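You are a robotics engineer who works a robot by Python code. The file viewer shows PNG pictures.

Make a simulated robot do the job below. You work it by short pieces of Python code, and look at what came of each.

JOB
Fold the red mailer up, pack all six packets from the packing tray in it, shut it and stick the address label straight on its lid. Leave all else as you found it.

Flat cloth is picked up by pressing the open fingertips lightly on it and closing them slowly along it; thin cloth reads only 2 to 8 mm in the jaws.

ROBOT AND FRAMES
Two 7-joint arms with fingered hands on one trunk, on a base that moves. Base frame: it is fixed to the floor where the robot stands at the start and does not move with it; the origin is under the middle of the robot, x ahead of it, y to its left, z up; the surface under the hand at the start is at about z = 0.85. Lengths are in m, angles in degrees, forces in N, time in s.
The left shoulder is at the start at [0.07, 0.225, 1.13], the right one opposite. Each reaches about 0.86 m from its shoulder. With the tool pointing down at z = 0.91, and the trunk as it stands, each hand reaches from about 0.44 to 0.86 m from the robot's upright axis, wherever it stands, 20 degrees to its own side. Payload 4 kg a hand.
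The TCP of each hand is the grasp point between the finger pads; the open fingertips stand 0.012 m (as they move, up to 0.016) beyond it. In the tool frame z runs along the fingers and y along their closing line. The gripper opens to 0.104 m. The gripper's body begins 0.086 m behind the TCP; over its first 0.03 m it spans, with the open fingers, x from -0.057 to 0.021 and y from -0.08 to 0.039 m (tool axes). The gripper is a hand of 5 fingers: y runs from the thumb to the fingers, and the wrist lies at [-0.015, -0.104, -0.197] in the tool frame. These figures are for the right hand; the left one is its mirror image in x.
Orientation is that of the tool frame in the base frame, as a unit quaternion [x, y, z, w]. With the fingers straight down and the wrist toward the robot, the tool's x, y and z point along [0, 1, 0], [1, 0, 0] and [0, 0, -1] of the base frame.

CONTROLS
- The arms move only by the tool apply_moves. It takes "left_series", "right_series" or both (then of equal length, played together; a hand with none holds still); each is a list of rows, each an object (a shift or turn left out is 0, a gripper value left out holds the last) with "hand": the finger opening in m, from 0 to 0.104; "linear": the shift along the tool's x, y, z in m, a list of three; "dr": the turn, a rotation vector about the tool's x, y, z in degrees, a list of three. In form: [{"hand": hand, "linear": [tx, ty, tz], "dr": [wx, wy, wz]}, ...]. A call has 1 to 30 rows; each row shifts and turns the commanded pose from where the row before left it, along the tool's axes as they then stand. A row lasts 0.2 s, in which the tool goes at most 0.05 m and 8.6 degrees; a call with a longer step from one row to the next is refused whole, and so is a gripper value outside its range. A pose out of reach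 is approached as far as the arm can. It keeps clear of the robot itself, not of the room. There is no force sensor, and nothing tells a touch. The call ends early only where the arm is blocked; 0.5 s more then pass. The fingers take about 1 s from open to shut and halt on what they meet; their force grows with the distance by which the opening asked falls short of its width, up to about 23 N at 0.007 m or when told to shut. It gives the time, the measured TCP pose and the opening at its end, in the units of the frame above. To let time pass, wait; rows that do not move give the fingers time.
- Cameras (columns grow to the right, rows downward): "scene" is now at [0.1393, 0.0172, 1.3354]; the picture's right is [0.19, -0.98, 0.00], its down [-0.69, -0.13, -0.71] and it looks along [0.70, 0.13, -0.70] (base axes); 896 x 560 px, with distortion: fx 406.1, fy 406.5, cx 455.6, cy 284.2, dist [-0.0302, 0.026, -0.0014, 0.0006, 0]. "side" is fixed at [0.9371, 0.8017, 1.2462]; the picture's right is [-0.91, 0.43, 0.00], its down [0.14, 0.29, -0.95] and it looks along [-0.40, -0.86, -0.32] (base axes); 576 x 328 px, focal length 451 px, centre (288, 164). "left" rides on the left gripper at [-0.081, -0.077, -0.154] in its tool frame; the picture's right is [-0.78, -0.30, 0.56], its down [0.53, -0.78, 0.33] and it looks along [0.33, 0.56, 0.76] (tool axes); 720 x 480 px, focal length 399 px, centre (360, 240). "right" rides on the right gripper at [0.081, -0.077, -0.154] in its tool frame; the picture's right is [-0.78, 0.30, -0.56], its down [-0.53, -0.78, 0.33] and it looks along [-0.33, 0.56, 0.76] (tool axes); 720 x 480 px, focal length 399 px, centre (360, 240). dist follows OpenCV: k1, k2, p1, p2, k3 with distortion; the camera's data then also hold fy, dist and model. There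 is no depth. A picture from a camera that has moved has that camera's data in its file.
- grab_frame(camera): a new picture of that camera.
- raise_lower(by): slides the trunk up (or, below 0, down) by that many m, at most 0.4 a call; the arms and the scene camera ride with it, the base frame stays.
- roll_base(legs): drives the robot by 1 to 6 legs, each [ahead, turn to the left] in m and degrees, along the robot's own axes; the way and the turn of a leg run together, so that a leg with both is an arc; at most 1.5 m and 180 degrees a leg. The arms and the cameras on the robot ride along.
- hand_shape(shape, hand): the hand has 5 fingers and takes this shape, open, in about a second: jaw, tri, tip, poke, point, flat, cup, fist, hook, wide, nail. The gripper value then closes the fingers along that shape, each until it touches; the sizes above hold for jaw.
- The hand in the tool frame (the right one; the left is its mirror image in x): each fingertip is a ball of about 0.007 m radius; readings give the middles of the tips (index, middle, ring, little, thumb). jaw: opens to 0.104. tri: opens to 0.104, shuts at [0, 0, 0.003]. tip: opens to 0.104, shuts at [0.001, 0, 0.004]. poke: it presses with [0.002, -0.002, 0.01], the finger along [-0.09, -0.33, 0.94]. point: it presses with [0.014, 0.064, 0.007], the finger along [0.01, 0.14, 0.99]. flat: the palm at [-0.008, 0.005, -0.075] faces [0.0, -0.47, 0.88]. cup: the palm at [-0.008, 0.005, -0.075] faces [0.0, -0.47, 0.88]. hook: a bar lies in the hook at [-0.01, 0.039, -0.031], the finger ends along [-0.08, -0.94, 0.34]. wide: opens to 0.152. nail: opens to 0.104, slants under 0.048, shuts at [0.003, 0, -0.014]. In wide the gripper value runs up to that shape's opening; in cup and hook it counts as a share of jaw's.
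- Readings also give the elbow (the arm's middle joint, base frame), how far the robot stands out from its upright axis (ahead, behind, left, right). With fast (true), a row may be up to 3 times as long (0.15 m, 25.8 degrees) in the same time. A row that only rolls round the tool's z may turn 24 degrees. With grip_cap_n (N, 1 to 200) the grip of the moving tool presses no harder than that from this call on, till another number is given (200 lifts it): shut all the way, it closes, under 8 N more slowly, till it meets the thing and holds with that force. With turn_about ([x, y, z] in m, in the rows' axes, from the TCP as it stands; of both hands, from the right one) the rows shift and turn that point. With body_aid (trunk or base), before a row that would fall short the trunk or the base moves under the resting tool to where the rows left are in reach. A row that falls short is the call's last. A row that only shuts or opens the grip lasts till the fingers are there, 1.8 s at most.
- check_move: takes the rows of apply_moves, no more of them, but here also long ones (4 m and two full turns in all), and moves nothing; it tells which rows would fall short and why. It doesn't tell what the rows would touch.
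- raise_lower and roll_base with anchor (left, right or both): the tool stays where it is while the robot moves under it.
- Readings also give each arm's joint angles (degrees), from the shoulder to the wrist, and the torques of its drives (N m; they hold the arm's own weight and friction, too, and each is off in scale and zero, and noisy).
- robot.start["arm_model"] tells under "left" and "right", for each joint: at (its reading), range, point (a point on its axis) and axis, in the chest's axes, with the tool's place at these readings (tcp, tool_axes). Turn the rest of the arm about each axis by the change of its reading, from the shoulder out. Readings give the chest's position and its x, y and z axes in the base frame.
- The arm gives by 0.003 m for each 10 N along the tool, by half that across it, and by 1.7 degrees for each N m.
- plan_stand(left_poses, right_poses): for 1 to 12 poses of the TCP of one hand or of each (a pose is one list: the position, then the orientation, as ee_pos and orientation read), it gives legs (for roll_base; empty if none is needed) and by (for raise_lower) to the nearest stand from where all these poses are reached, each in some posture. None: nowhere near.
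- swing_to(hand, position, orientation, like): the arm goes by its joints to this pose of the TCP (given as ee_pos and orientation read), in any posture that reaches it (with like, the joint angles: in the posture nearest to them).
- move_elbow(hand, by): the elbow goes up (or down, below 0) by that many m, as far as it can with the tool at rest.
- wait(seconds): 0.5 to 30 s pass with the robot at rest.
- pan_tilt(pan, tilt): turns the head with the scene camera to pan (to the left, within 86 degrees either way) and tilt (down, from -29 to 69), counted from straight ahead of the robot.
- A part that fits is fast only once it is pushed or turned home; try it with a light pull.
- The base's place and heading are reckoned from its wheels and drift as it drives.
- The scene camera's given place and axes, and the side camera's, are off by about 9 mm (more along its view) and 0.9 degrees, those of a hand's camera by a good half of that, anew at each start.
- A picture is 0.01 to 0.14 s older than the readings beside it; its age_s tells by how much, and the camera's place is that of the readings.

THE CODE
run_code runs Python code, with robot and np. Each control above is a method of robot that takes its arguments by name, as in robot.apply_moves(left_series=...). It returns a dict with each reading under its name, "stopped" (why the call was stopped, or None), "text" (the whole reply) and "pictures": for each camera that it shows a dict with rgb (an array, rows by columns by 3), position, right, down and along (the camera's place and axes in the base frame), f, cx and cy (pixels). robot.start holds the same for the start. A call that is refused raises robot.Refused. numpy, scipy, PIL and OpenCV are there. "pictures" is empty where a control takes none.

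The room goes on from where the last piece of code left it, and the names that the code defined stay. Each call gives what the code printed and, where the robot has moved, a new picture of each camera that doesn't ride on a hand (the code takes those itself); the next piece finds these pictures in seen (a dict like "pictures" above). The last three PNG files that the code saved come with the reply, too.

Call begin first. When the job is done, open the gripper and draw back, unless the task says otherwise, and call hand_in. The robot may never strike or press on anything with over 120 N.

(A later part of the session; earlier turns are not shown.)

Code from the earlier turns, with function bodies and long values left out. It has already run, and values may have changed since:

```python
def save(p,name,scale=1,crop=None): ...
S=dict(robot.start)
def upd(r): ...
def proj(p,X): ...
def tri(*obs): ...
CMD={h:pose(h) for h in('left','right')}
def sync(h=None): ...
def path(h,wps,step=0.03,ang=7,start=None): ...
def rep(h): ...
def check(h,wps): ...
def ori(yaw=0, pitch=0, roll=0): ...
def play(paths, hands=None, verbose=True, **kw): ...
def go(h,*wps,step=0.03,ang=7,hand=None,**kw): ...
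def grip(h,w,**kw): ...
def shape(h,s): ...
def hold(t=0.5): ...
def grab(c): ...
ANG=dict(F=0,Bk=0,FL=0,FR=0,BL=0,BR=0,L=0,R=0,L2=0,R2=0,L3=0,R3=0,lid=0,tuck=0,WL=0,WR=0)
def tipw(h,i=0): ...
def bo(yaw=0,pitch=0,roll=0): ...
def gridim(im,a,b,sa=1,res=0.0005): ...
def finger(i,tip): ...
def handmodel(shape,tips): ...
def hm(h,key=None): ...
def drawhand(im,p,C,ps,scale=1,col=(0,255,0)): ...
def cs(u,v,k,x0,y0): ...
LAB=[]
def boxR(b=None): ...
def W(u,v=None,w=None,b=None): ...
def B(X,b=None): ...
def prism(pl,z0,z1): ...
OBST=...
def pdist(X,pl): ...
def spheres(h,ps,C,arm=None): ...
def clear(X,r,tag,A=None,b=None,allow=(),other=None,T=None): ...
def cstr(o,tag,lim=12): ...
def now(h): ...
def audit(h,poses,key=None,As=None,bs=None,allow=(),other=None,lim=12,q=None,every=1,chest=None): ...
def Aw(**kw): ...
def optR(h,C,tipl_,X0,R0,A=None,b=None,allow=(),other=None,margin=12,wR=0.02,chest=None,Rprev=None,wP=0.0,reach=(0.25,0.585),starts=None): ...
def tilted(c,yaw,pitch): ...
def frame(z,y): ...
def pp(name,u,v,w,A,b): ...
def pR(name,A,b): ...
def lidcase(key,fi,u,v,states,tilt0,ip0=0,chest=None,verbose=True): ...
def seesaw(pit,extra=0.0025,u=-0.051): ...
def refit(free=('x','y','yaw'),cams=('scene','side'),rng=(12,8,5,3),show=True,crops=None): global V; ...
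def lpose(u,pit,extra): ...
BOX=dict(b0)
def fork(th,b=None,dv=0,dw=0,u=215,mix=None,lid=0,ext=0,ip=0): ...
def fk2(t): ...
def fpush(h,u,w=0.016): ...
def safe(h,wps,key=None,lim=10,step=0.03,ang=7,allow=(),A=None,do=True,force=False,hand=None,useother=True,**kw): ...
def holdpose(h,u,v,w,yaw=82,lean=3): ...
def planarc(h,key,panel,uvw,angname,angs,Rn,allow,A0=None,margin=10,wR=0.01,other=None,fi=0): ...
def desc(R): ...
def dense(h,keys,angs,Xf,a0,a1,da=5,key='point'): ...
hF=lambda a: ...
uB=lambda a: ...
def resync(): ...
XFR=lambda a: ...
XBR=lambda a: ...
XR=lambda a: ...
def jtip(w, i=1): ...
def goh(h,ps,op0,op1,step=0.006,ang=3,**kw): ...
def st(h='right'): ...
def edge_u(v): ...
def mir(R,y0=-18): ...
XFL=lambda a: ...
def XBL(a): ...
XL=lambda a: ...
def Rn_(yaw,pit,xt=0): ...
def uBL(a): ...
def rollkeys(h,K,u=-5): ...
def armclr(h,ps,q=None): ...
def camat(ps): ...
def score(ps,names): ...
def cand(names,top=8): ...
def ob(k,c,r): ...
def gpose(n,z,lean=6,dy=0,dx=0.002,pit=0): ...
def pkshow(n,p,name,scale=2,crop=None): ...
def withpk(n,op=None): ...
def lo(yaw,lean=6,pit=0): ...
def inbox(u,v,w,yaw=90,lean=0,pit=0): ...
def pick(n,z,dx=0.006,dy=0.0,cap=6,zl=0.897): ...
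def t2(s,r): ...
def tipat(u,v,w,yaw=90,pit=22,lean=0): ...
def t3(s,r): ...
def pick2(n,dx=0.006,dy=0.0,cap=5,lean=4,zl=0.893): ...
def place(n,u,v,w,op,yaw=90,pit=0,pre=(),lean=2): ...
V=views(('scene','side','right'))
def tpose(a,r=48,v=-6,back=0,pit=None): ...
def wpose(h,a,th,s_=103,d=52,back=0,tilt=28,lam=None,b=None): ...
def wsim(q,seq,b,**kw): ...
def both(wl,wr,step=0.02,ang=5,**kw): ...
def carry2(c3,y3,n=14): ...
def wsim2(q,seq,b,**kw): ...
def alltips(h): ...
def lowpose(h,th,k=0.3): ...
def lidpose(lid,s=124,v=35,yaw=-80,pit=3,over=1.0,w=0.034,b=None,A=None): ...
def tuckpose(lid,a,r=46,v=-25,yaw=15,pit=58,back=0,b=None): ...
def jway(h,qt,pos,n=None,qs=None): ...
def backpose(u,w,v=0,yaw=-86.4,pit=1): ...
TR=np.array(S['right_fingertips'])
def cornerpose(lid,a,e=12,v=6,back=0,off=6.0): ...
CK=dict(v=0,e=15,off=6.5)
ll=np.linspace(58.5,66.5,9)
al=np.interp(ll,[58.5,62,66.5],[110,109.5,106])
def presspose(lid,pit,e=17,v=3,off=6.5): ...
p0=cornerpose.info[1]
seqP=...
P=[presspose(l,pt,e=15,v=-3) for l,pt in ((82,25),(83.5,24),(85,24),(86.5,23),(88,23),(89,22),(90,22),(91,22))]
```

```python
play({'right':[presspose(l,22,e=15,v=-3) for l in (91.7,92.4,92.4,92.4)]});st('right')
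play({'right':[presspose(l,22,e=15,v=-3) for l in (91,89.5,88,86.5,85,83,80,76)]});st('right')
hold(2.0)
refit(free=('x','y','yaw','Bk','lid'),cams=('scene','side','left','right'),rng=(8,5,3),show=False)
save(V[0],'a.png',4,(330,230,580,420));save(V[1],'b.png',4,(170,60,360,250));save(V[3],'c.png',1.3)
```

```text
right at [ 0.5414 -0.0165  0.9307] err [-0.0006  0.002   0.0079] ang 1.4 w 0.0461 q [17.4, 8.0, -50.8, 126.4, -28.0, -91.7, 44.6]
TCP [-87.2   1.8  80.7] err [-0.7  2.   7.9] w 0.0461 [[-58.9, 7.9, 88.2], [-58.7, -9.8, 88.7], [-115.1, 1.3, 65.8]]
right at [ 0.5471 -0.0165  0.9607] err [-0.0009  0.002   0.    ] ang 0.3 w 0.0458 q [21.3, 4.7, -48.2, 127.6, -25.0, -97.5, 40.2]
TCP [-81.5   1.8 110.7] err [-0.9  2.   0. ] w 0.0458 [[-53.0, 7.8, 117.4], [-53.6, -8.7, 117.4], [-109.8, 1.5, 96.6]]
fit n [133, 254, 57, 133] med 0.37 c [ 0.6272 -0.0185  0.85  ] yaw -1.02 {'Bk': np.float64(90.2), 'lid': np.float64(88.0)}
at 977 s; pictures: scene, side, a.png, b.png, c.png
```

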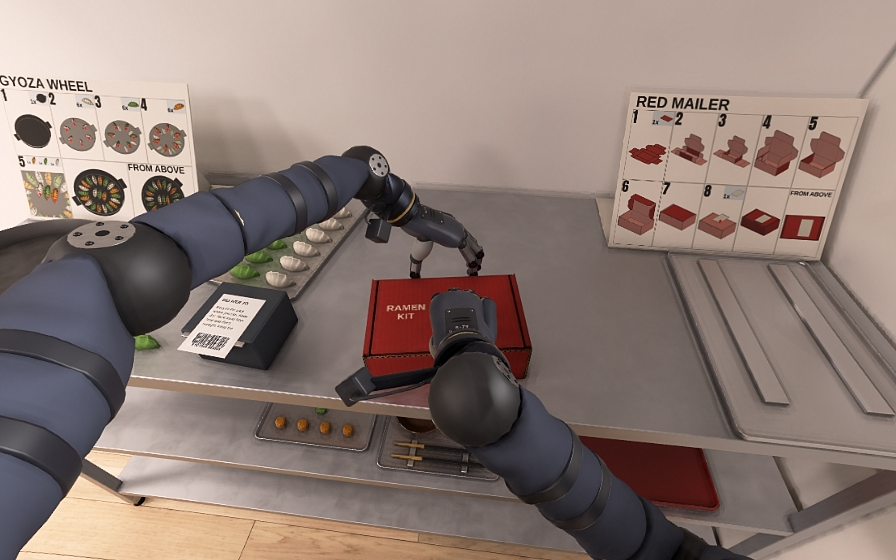

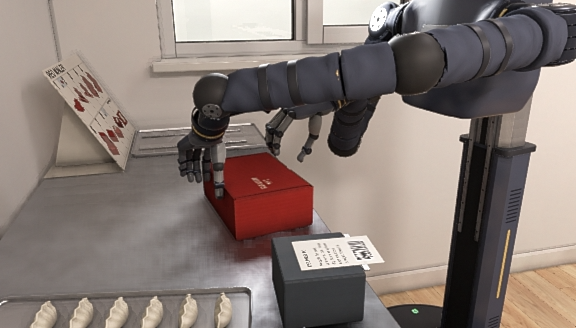

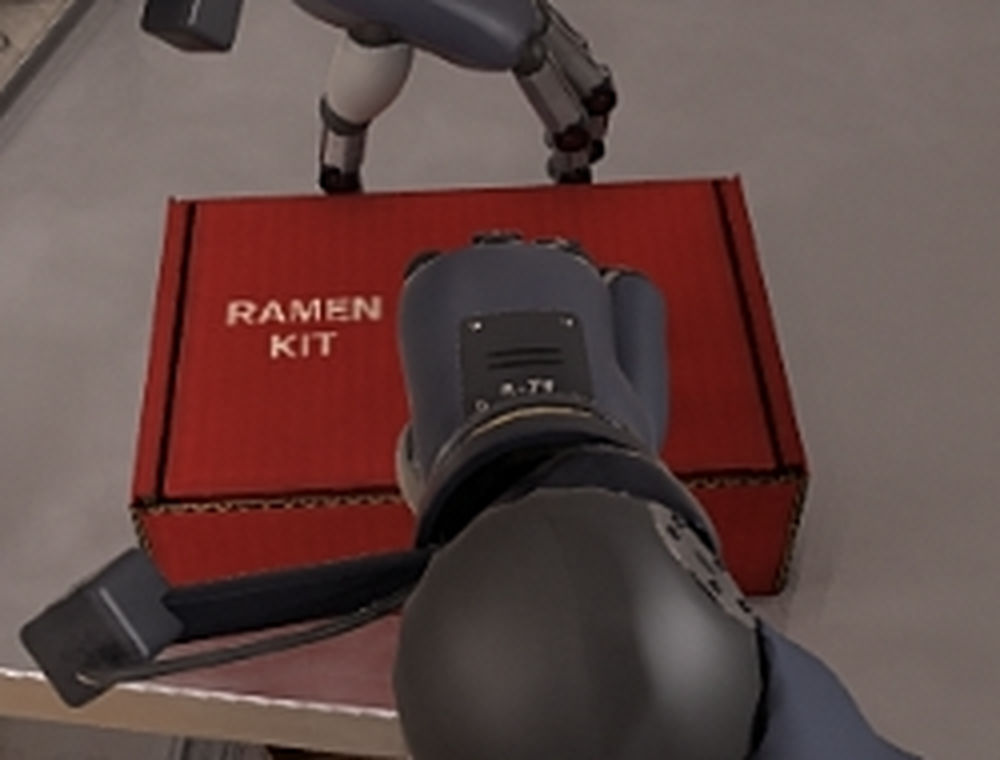

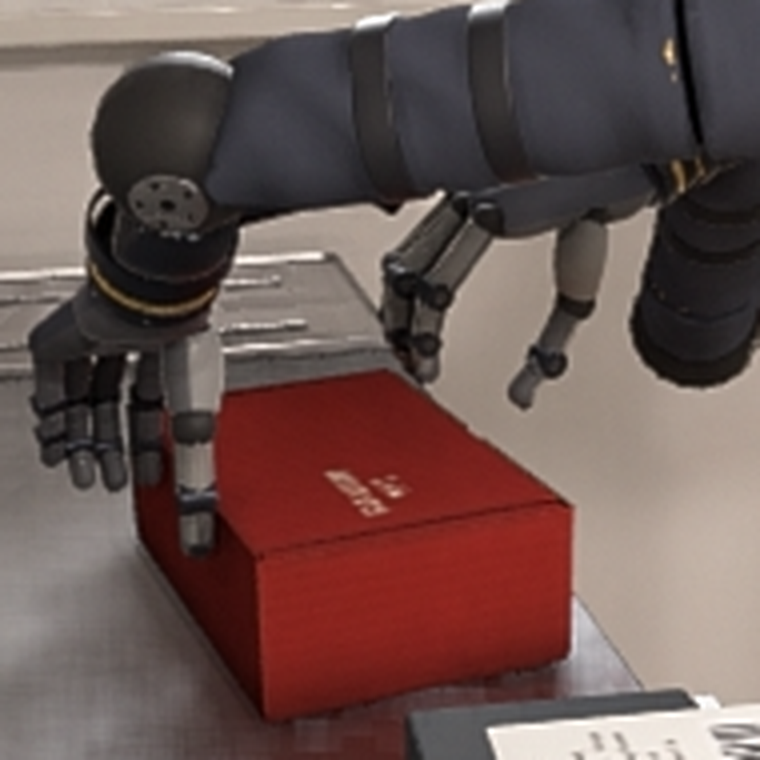

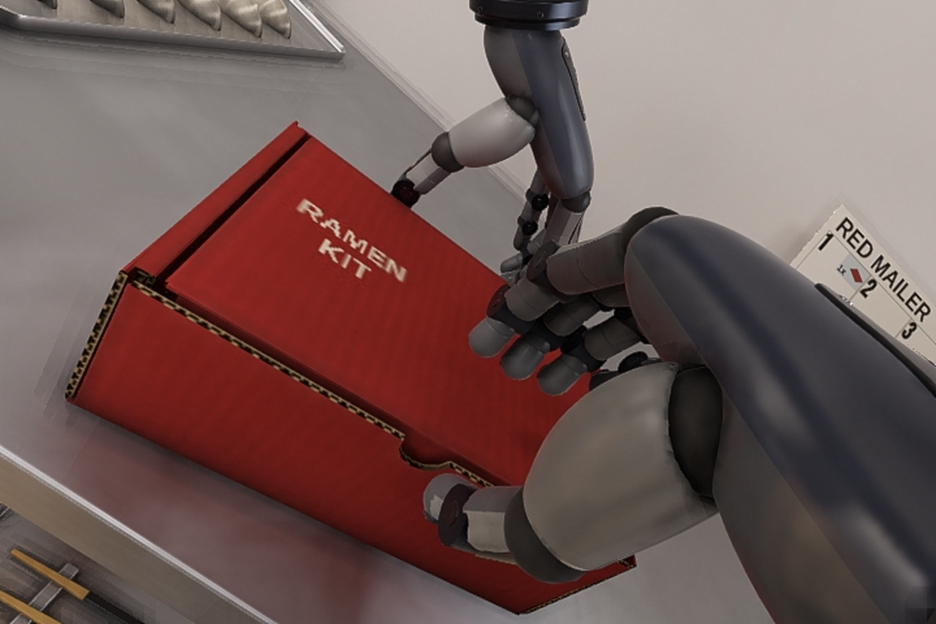

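```python
sync('left');sync('right')
p,R=CMD['left']
safe('left',[(p+boxR()@np.array([0.012,0,0.004]),R),(p+boxR()@np.array([0.012,0,0.07]),R),(W(0.02,0.10,0.20),R)],('jaw',0.08),lim=-3,step=0.02)
safe('right',[(W(-0.07,-0.06,0.13),bo(20,22)),(W(-0.05,-0.21,0.13),bo(45,25))],('jaw',0.046),step=0.025)
hold(5.0)
refit(free=('x','y','yaw','Bk','lid'),cams=('scene','side','left','right'),rng=(8,5,3),show=False)
save(V[2],'a.png',1.3);save(V[1],'b.png',4,(170,100,420,300));save(V[3],'c.png',1.3)
```

```text
left clear: Bk/thb:7@0.00 lid/thb:7@0.00 
left at [0.6466 0.0815 1.0507] err [-0.0024  0.0004  0.0007] ang 0.3 w 0.0815 q [101.7, 33.7, -100.7, 79.4, 128.7, -61.4, -51.0]
right clear:  
right at [ 0.5735 -0.2276  0.9795] err [ 0.      0.     -0.0005] ang 0.3 w 0.0458 q [10.6, 59.5, -9.8, 120.2, 79.5, -46.0, -16.4]
fit n [186, 269, 165, 174] med 0.48 c [ 0.6278 -0.0185  0.85  ] yaw -1.08 {'Bk': np.float64(91.2), 'lid': np.float64(87.2)}
at 987 s; pictures: scene, side, a.png, b.png, c.png
```

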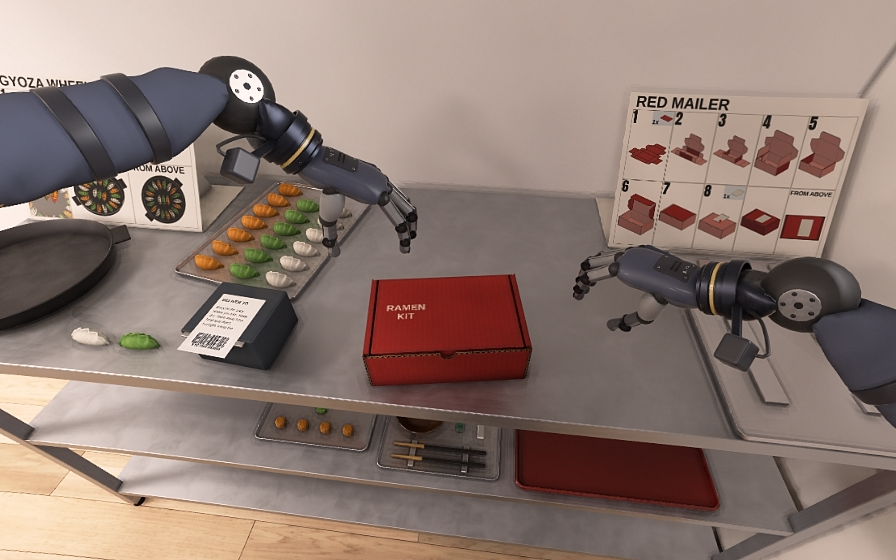

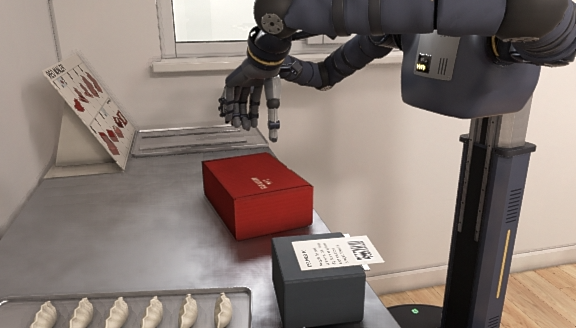

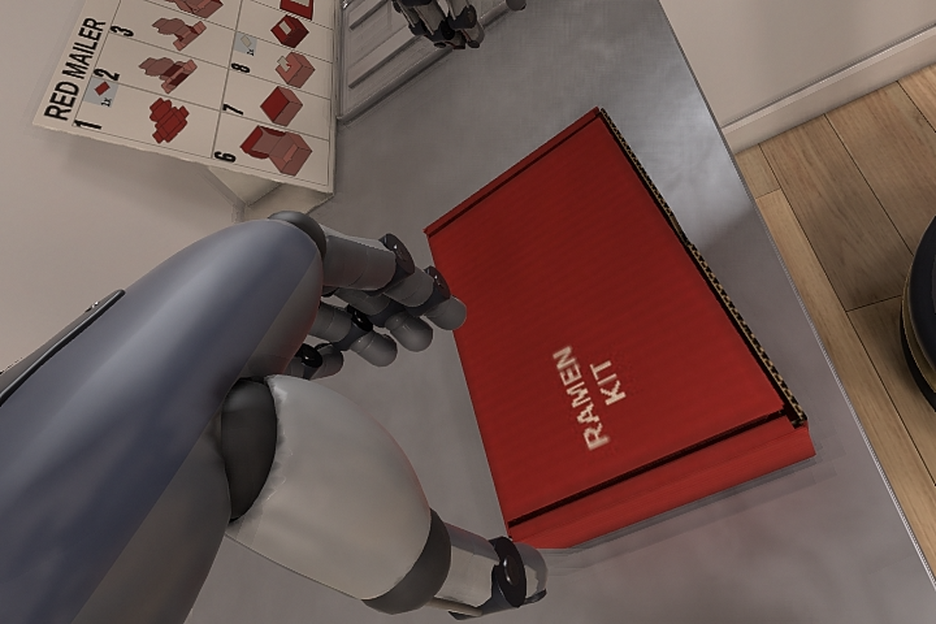

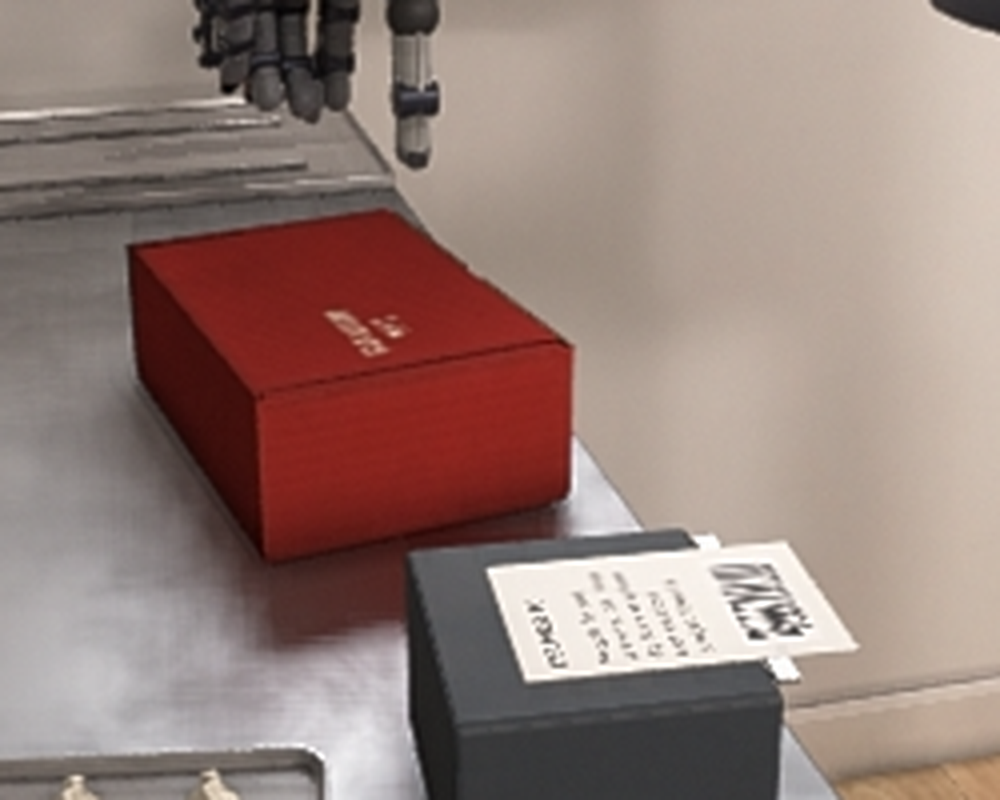

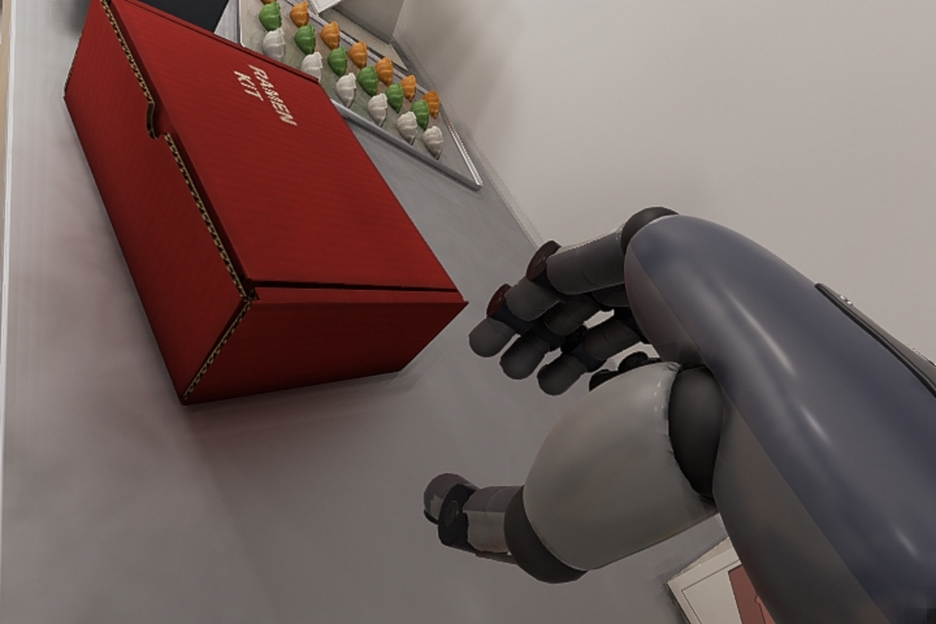

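```python
from PIL import Image
def zoom(p,X,half=30,sc=8,marks=()):
    u,v=proj(p,np.array(X))[:2] if np.ndim(proj(p,np.array(X)))==1 else proj(p,np.array(X))[0][:2]
    u0,v0=int(u)-half,int(v)-half
    im=Image.fromarray(p['rgb']).crop((u0,v0,u0+2*half,v0+2*half)).resize((2*half*sc,)*2,Image.BICUBIC)
    a=np.asarray(im).astype(float);a=(255*(a/255)**0.65).astype(np.uint8);im=Image.fromarray(a)
    from PIL import ImageDraw
    d=ImageDraw.Draw(im)
    for M,col in marks:
        q=np.array(proj(p,np.array(M))).ravel();x,y=(q[0]-u0+0.5)*sc,(q[1]-v0+0.5)*sc;d.ellipse((x-2,y-2,x+2,y+2),fill=col)
    d.text((2,2),'%d,%d'%(u0,v0),fill='yellow')
    return im
def mosaic(ims,name,cols=2):
    w,h=ims[0].size;M=Image.new('RGB',(w*cols,h*((len(ims)+cols-1)//cols)))
    for i,m in enumerate(ims): M.paste(m,((i%cols)*w,(i//cols)*h))
    M.save(name)
ims=[]
for p,v in((V[2],1),(V[3],-1),(V[0],1),(V[0],-1)):
    mk=[(W(-0.0737,v*0.107,w/1000),c) for w,c in((80.5,'cyan'),(83.5,'lime'),(86.5,'yellow'))]+[(W(-0.0765,v*0.1095,0.082),'white'),(W(-0.0765,v*0.1195,0.082),'white')]
    ims.append(zoom(p,W(-0.074,v*0.107,0.081),30,8,mk))
mosaic(ims,'a.png')
save(V[2],'b.png',3,(20,0,280,160))
```

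```text
at 987 s; pictures: a.png, b.png
```

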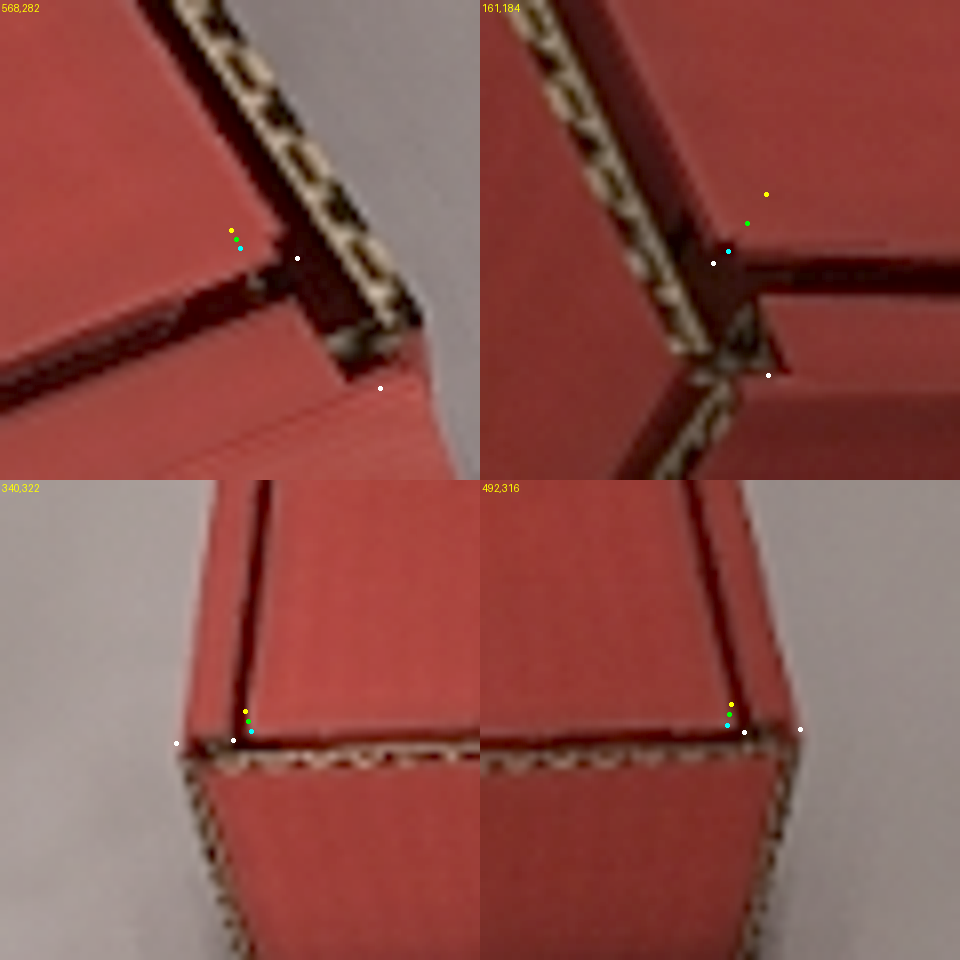

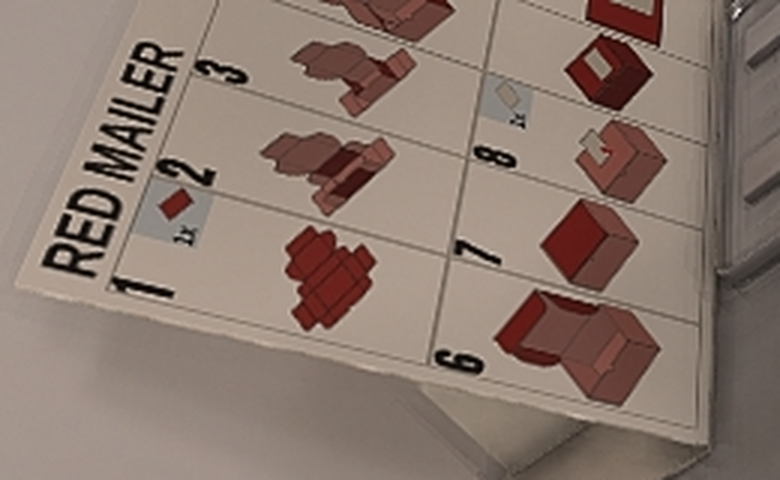

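```python
ANG['Bk']=90.5;ANG['lid']=88.7;ANG['tuck']=90;ANG['WL']=ANG['WR']=90
print(LAB,OBST.get('printer') if isinstance(OBST,dict) else OBST)
LB=np.array(LAB);nearm=(LB[2]+LB[3])/2;farm=(LB[0]+LB[1])/2
ld=(farm-nearm);ld[2:]=0;ld/=np.linalg.norm(ld);lyaw=np.degrees(np.arctan2(ld[1],ld[0]));print(nearm,lyaw)
if len(nearm)==2: nearm=np.r_[nearm,0.9255];ld=np.r_[ld,0]
grip('left',0.035);sync('left')
pre=(nearm-ld*0.05+[0,0,0.01],ori(lyaw,80))
wps=[(W(0.0,0.19,0.21),bo(-55,25)),(W(-0.02,0.26,0.19),bo(-25,45)),(nearm-ld*0.05+[0,0,0.08],ori(lyaw,62)),pre]
q=audit('left',path('left',wps,0.03,7,start=CMD['left']),('jaw',0.035),other=now('right')[:2],lim=35,every=2)
print(check('left',wps+[(nearm+ld*0.01,ori(lyaw,88))])[:400])
```

```text
[array([0.6765, 0.2649, 0.9258]), array([0.6972, 0.3391, 0.9252]), array([0.5861, 0.3689, 0.9256]), array([0.5657, 0.2949, 0.9253])] [[-0.     -0.     -1.      0.84  ]
 [-0.     -0.     -1.      0.84  ]
 [-0.2521 -0.9677  0.      0.4051]
 [-0.2521 -0.9677  0.      0.4051]
 [-0.9701  0.2425 -0.      0.472 ]
 [-0.9701  0.2425 -0.      0.472 ]
 [ 0.9634 -0.2681  0.     -0.608 ]
 [ 0.9634 -0.2681  0.     -0.608 ]
 [ 0.2535  0.9673  0.     -0.5253]
 [ 0.2535  0.9673  0.     -0.5253]
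 [-0.      0.      1.     -0.927 ]
 [-0.      0.      1.     -0.927 ]]
[0.5759 0.3319 0.9255] -15.069511289757024
left w 0.0341
0 [0.644 0.096 1.052]  [ 102   39 -101   85  128  -56  -48] 
2 [0.639 0.126 1.055]  [ 101   50 -101   94  126  -44  -42] 
4 [0.634 0.156 1.058]  [ 100   60 -102  103  124  -33  -37] 
6 [0.628 0.183 1.057]  [ 100   68 -106  111  117  -19  -29] 
8 [0.622 0.207 1.05 ]  [ 102   75 -113  118   68   -7   18] 
10 [0.616 0.23  1.043]  [ 55  80 -67 124   9 -13  70] 
12 [0.596 0.262 1.033]  [ 21  85 -42 128 -40 -21 116] 
14 [0.562 0.304 1.019]  [  8  94 -45 129 -74 -40 147] 
16 [0.528 0.345 1.005]  [  3  98 -54 127 -85 -60 156] 
18 [0.528 0.345 0.959]  [   1   82  -56  113 -100  -70  159] 
every row is in reach
left fingertips at the last pose, as now bent (base frame): [[0.589, 0.323, 0.949], [0.594, 0.339, 0.95], [0.595, 0.355, 0.95], [0.586, 0.373, 0.952], [0.588, 0.329, 0.899]]
at 989 s; pictures: scene, side
```

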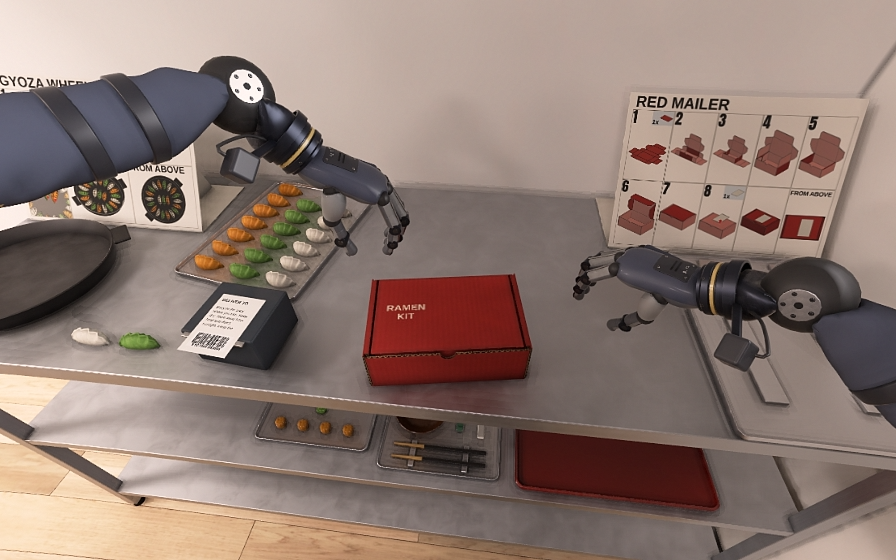

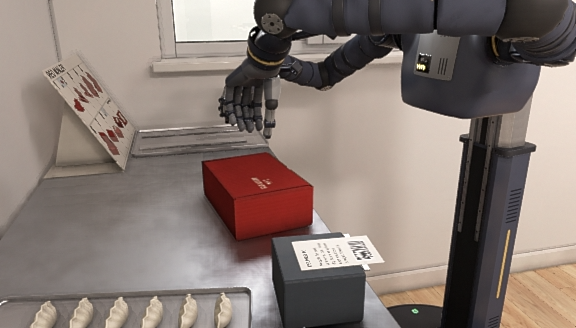

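```python
go('left',*wps[:2],step=0.03,ang=6);LV=[grab('left')];print(S['left_elbow'])
go('left',wps[2],step=0.03,ang=6);LV.append(grab('left'));print(S['left_elbow'])
go('left',wps[3],step=0.02,ang=6);LV.append(grab('left'));print(S['left_elbow'])
for p,n in zip(LV,'abc'): save(p,n+'.png',1.5)
```

```text
left at [0.6127 0.2439 1.04  ] err [-0.      0.0021  0.    ] ang 0.4 w 0.0338 q [43.4, 80.9, -59.3, 125.9, -14.6, -17.9, 93.0]
[0.1947, 0.5483, 1.1592]
left at [0.5284 0.3438 1.0063] err [ 0.0008 -0.0011  0.0008] ang 0.2 w 0.0338 q [11.8, 97.1, -61.8, 126.7, -85.5, -58.0, 155.7]
[0.1427, 0.5566, 1.2251]
left at [0.5281 0.3443 0.9347] err [ 0.0005 -0.0006 -0.0008] ang 0.4 w 0.0338 q [10.8, 75.1, -68.4, 103.7, -105.4, -78.0, 161.7]
[0.1645, 0.5394, 1.1016]
at 995 s; pictures: scene, side, a.png, b.png, c.png
```

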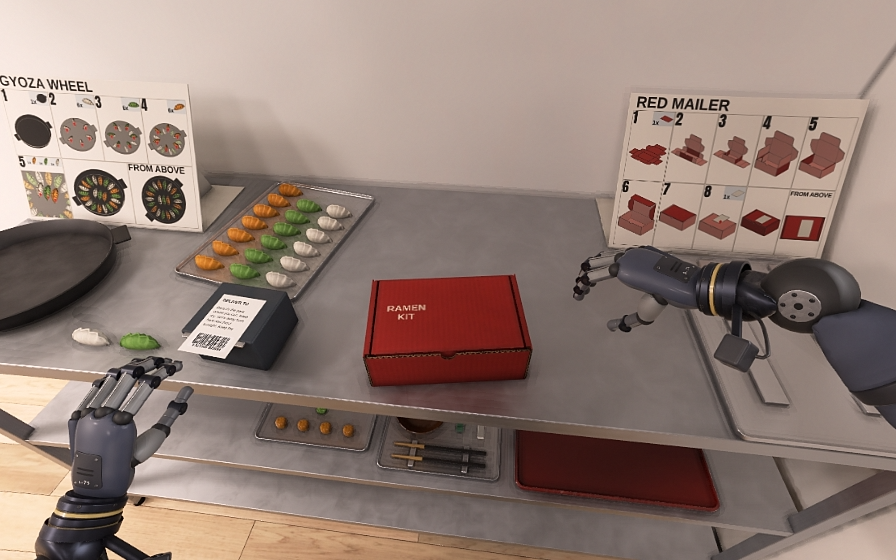

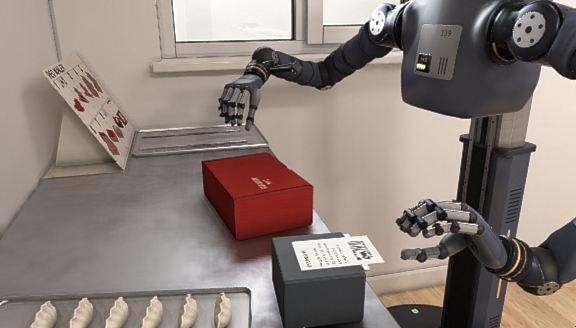

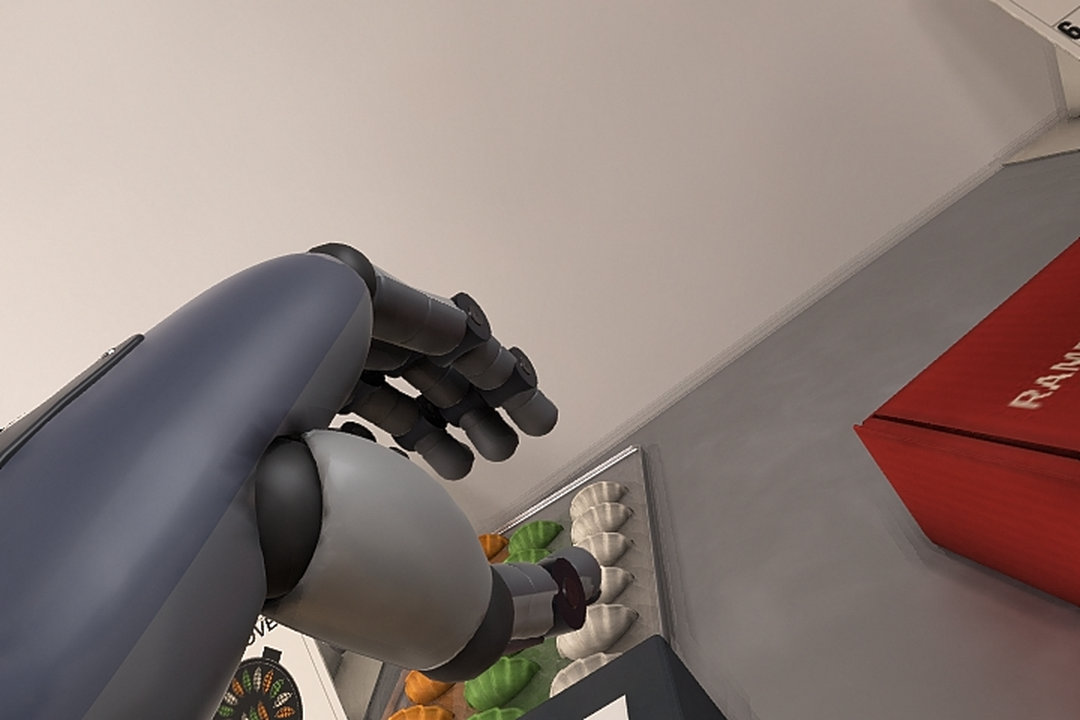

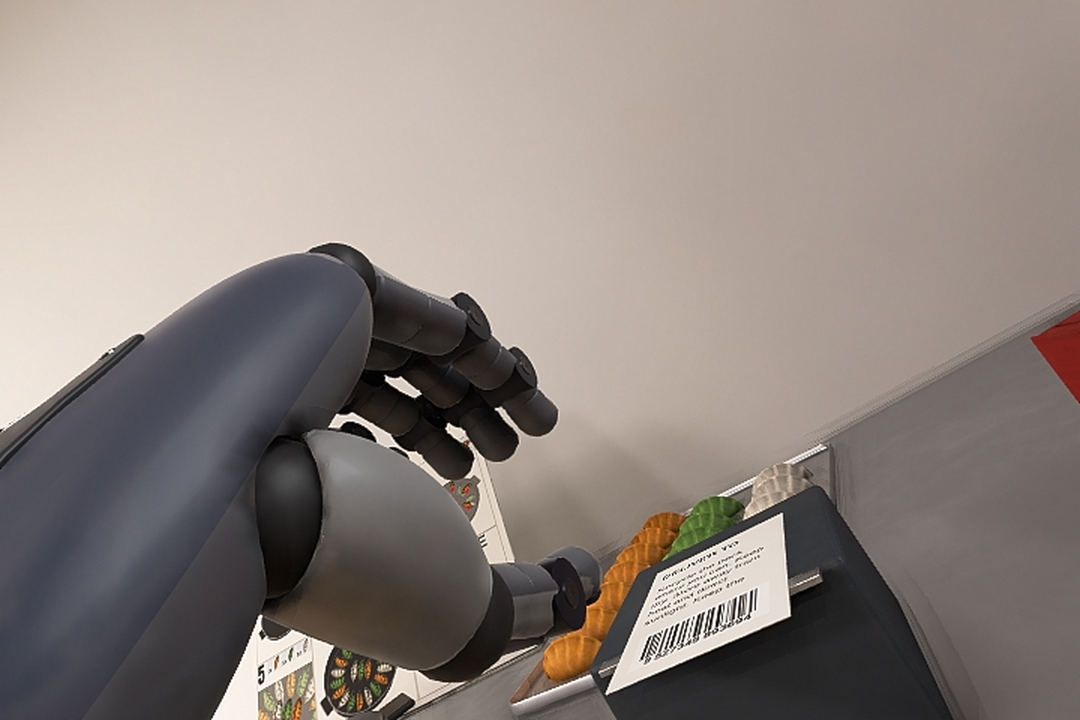

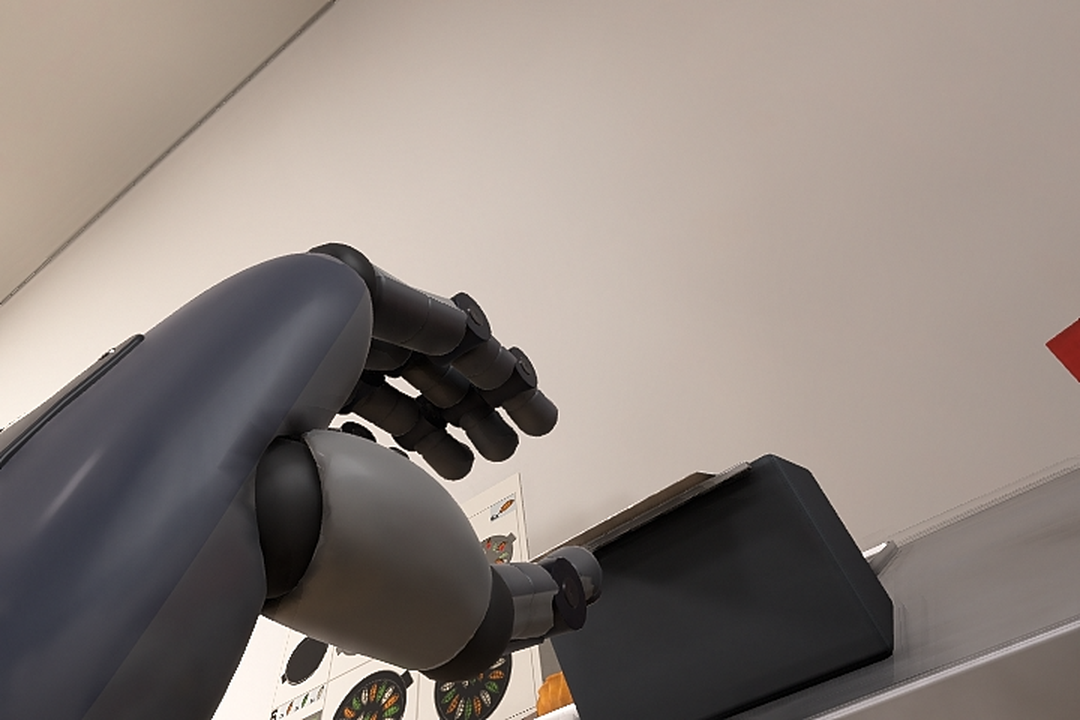

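```python
ps_=grab('scene');pd_=grab('side')
ims=[]
for p in (LV[1],ps_):
    for c in LB: ims.append(zoom(p,c,14,10,[(c,'cyan')]))
for c in LB: ims.append(zoom(pd_,c,14,10,[(c,'cyan')]))
ims+= [zoom(LV[2],LB[3],14,10,[(LB[3],'cyan')])]
mosaic(ims,'a.png',4)
bar=tri((LV[1],822/1.5-0.33,577/1.5-0.33),(LV[2],751/1.5-0.33,464/1.5-0.33));print(bar)
X=np.array(bar[0]) if isinstance(bar,tuple) else np.array(bar)
print('bar from near edge',((X-nearm)@ld)*1000)
```

```text
(array([0.5861, 0.28  , 0.9234]), [0.0007, 0.0007])
bar from near edge 23.365847291549724
at 995 s; pictures: a.png
```

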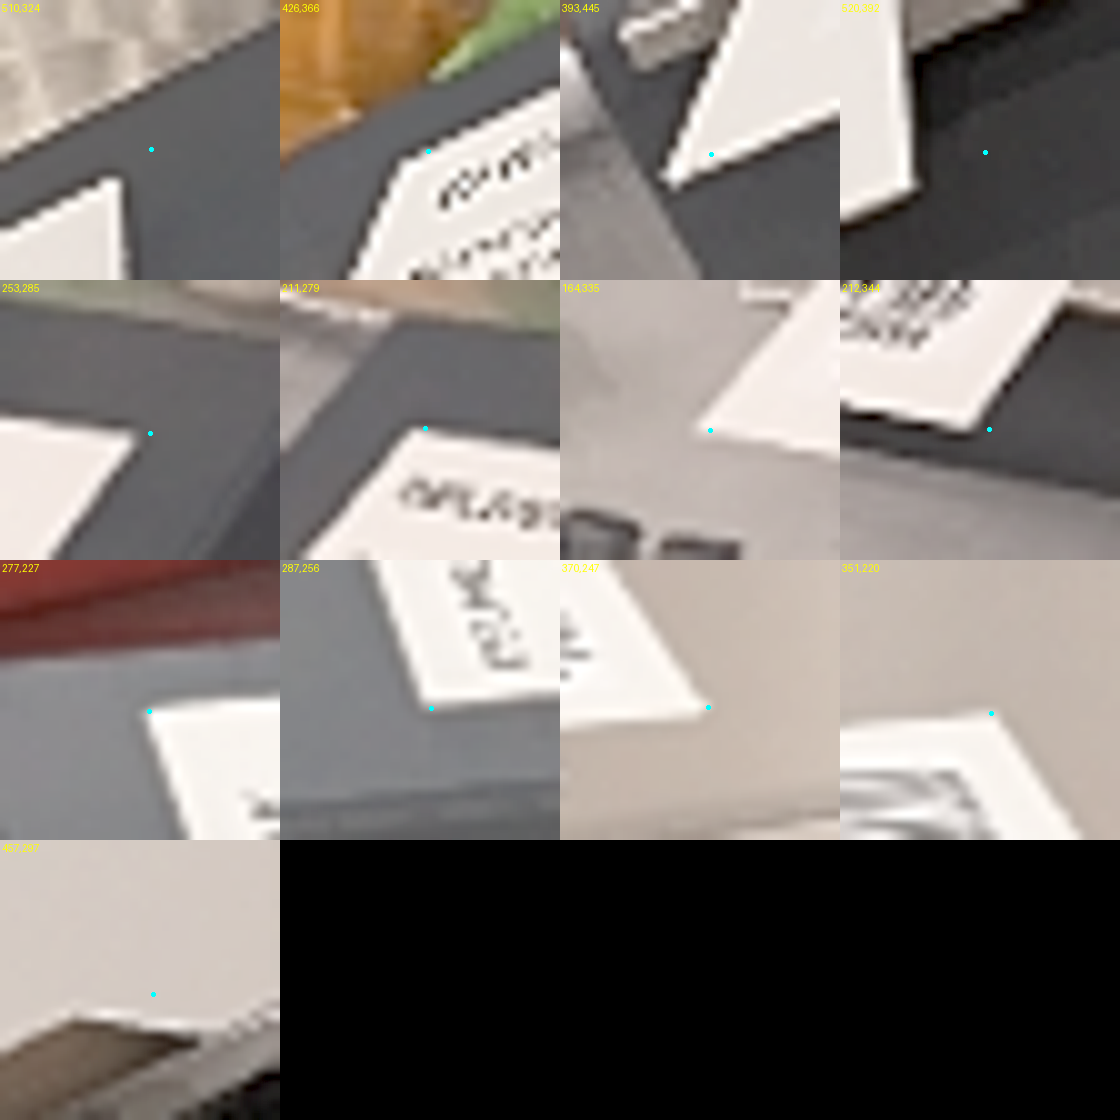

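```python
def zpix(p,X,half,sc,x,y):
    u,v=np.array(proj(p,np.array(X))).ravel()[:2];return (p,int(u)-half+x/sc-0.5,int(v)-half+y/sc-0.5)
obs={0:[(LV[1],121,178),(ps_,138,155),(pd_,143,152)],1:[(LV[1],122,162),(ps_,133,148),(pd_,142,149)],2:[(LV[1],106,190),(ps_,133,150),(pd_,152,155)],3:[(LV[1],78,187),(ps_,135,153),(pd_,155,153),(LV[2],77,174)]}
LB2=[]
for i,o in obs.items():
    r=tri(*[zpix(p,LB[i],14,10,x,y) for p,x,y in o]);LB2.append(r[0]);print(r)
LB2=np.array(LB2)
nearm=(LB2[2]+LB2[3])/2;farm=(LB2[0]+LB2[1])/2;ld=farm-nearm;print(np.linalg.norm(ld),np.linalg.norm(LB2[2]-LB2[3]),np.linalg.norm(LB2[0]-LB2[1]));ld[2]=0;ld/=np.linalg.norm(ld);lyaw=np.degrees(np.arctan2(ld[1],ld[0]));print(nearm,lyaw,((X-nearm)@ld)*1000)
for key in (('jaw',0.002),('tip',0.002)):
    C=hm('left',key);print(key);print((C[np.isin(C[:,4],(0,1,4))][:,:5]*[1000,1000,1000,1000,1]).round(0)[::2].tolist())
```

```text
(array([0.6775, 0.2672, 0.9256]), [0.0011, 0.0007, 0.0016])
(array([0.6982, 0.3409, 0.9255]), [0.0006, 0.0009, 0.0015])
(array([0.5866, 0.3716, 0.9255]), [0.0008, 0.0002, 0.0009])
(array([0.5659, 0.2978, 0.9258]), [0.0009, 0.0013, 0.0013, 0.001])
0.1157181752866062 0.07663675454152015 0.07663512986499352
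[0.5763 0.3347 0.9256] -15.354597292904783 23.98493108657081
('jaw', 0.002)
[[-4.0, 8.0, -7.0, 7.0, 0.0], [-3.0, 5.0, 4.0, 7.0, 0.0], [11.0, 8.0, 0.0, 7.0, 1.0], [-1.0, -10.0, -12.0, 8.0, 4.0], [0.0, -7.0, -3.0, 8.0, 4.0]]
('tip', 0.002)
[[-2.0, 8.0, -7.0, 7.0, 0.0], [-1.0, 5.0, 4.0, 7.0, 0.0], [9.0, -2.0, -42.0, 7.0, 1.0], [-1.0, -10.0, -12.0, 8.0, 4.0], [0.0, -7.0, -3.0, 8.0, 4.0]]
at 995 s; pictures: none, as the robot has not moved
```

```python
shape('left','tri');grip('left',0.03);sync('left');print(S['left_fingertips'])
RL_=ori(lyaw,85)
lat=np.array([-ld[1],ld[0],0])
def labpose(d,dz=0,R=None):
    R=RL_ if R is None else R
    return (nearm+ld*d/1000+[0,0,dz/1000]-R@np.array([0.001,0,0.003]),R)
print(check('left',[labpose(-25),labpose(11),labpose(0,40)])[:100])
go('left',labpose(-25),step=0.01,ang=3);sync('left');go('left',labpose(-10),labpose(0),labpose(6),labpose(10.5),step=0.006)
def labtips(): return [np.round([(tipw('left',i)-nearm)@ld*1000,(tipw('left',i)-nearm)@lat*1000,(tipw('left',i)-nearm)[2]*1000],1).tolist() for i in range(5)]
print(labtips())
save(grab('left'),'a.png',1.5);save(grab('side'),'b.png',5,(280,180,480,320));save(grab('scene'),'c.png',4,(100,260,320,420))
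```

```text
left w 0.0301
[[-0.0078, 0.0217, 0.004], [0.0077, 0.0216, 0.0035], [0.0247, -0.007, -0.0557], [0.036, -0.0087, -0.0618], [0.0008, -0.0228, 0.003]]
every row is in reach
left fingertips at the last pose, as now bent (base frame): [[0.577, 0.326, 0.
left at [0.5488 0.3418 0.9269] err [-0.0002  0.0007  0.001 ] ang 0.3 w 0.0297 q [13.0, 68.7, -67.4, 95.9, -108.8, -79.7, 164.2]
left at [0.5832 0.3322 0.9239] err [-0.      0.0005 -0.002 ] ang 0.7 w 0.0297 q [16.7, 64.4, -66.2, 92.3, -108.5, -75.2, 164.5]
[[13.4, -8.4, 19.5], [12.8, 7.1, 19.5], [-48.3, 24.3, -3.4], [-55.3, 34.8, -4.6], [8.2, 0.3, -24.7]]
at 1000 s; pictures: scene, side, a.png, b.png, c.png
```

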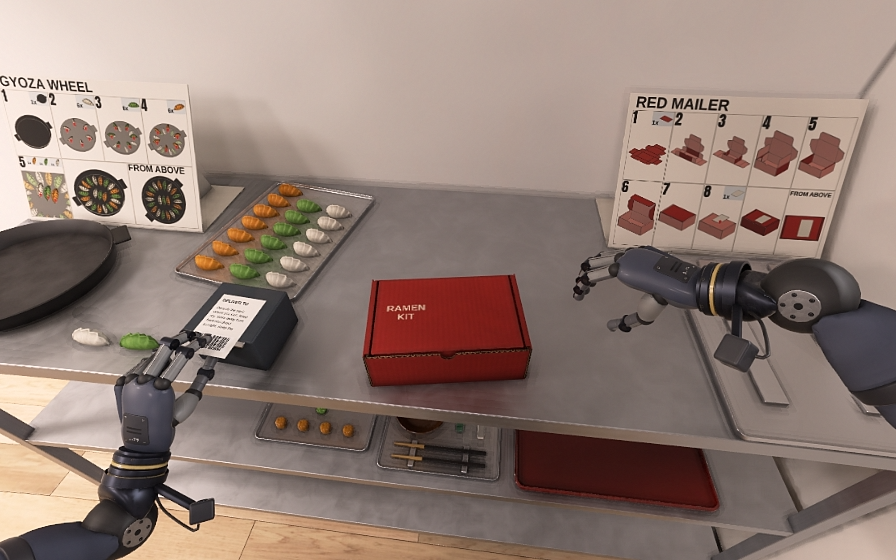

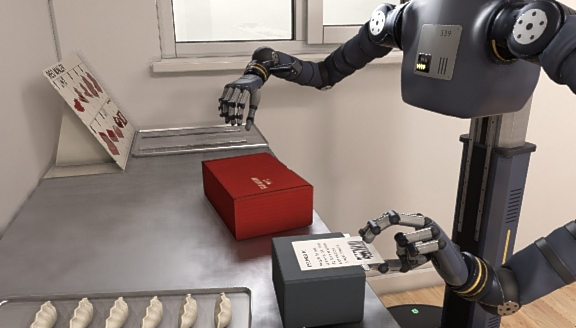

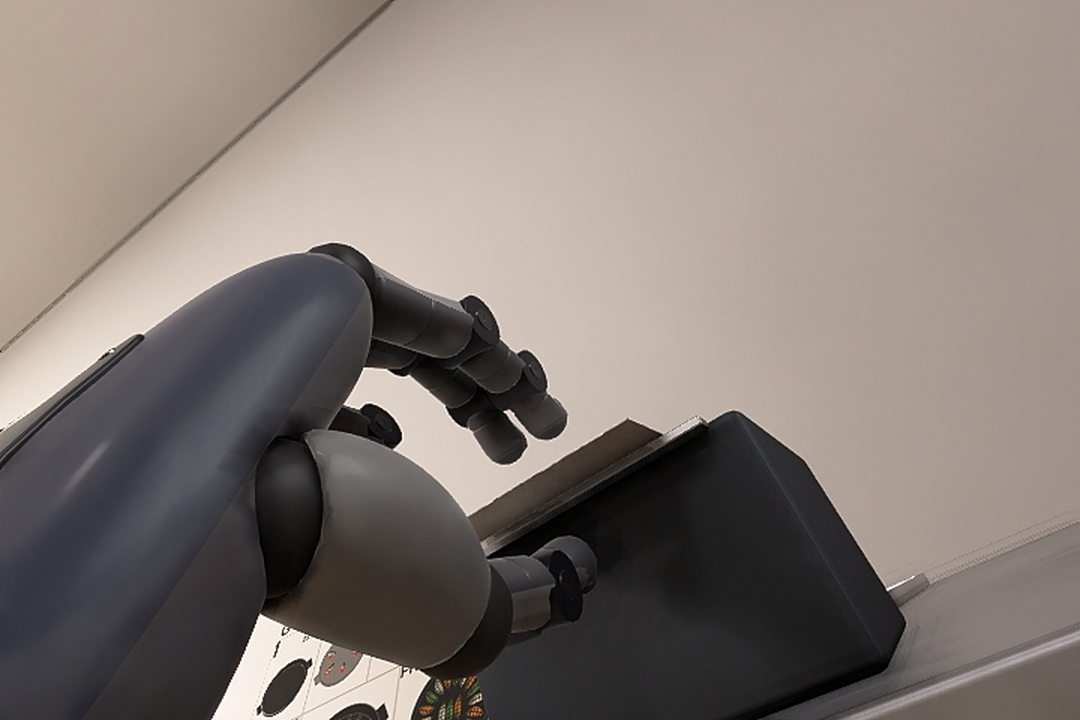

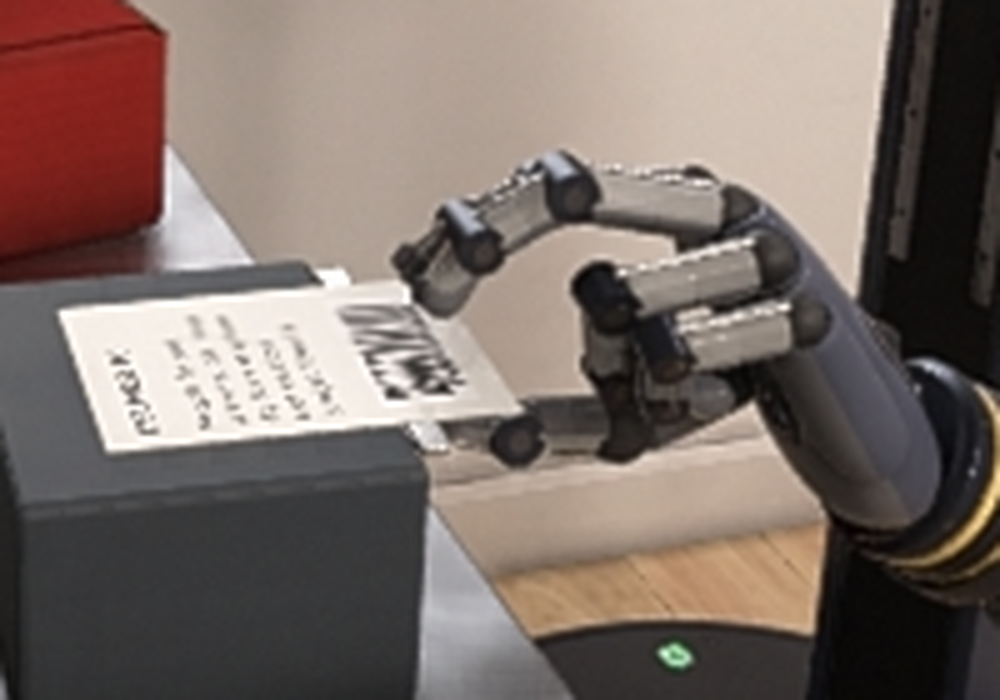

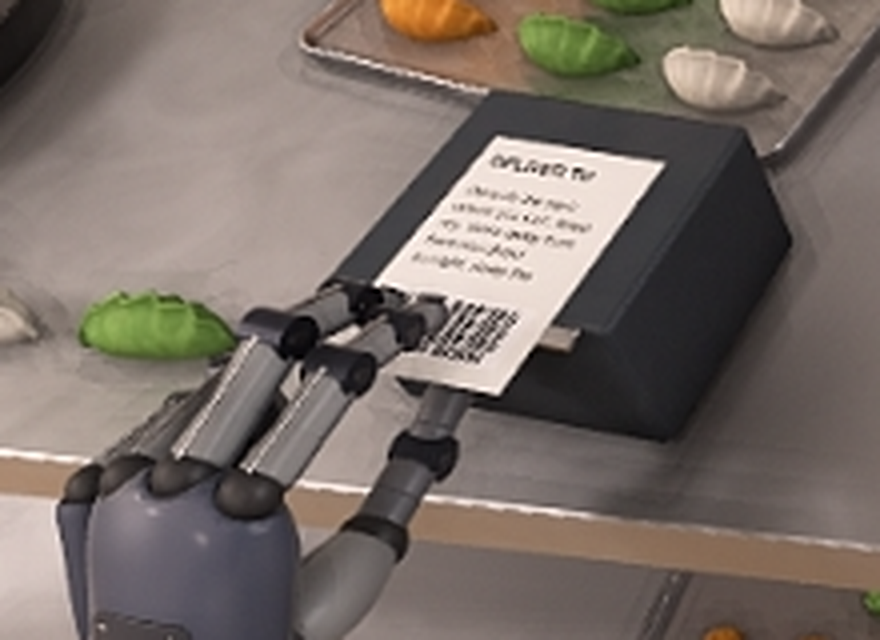

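```python
sync('left');go('left',labpose(11,1.0),step=0.002);print(labtips())
r=upd(robot.apply_moves(left_series=[{'hand':x} for x in(0.02,0.012)],grip_cap_n=7));print(labtips())
r=upd(robot.apply_moves(left_series=[{'hand':x} for x in(0.006,0.0,0.0)],grip_cap_n=7));print(labtips());rep('left')
save(grab('left'),'a.png',1.5);save(grab('side'),'b.png',5,(280,180,480,320));save(grab('scene'),'c.png',4,(100,260,320,420))
```

```text
left at [0.5838 0.3325 0.9263] err [ 0.0001  0.0009 -0.0006] ang 0.4 w 0.0297 q [16.9, 64.4, -66.2, 92.3, -108.8, -75.4, 165.2]
[[13.6, -7.8, 22.0], [13.1, 7.7, 21.9], [-47.5, 25.3, -1.8], [-54.5, 35.9, -3.1], [9.0, 0.6, -22.3]]
[[13.0, -8.2, 13.3], [13.4, 8.2, 13.0], [-47.4, 25.1, -1.9], [-53.9, 35.5, -2.5], [10.2, -0.9, -13.5]]
[[12.4, -9.4, 4.2], [11.4, 8.7, 5.2], [-50.9, 25.3, -1.6], [-58.8, 35.8, -1.4], [10.8, -0.5, -6.4]]
left at [0.584  0.3323 0.9265] err [ 0.0003  0.0007 -0.0004] ang 0.5 w 0.0 q [16.9, 64.3, -66.2, 92.2, -108.8, -75.5, 165.3]
at 1004 s; pictures: scene, side, a.png, b.png, c.png
```

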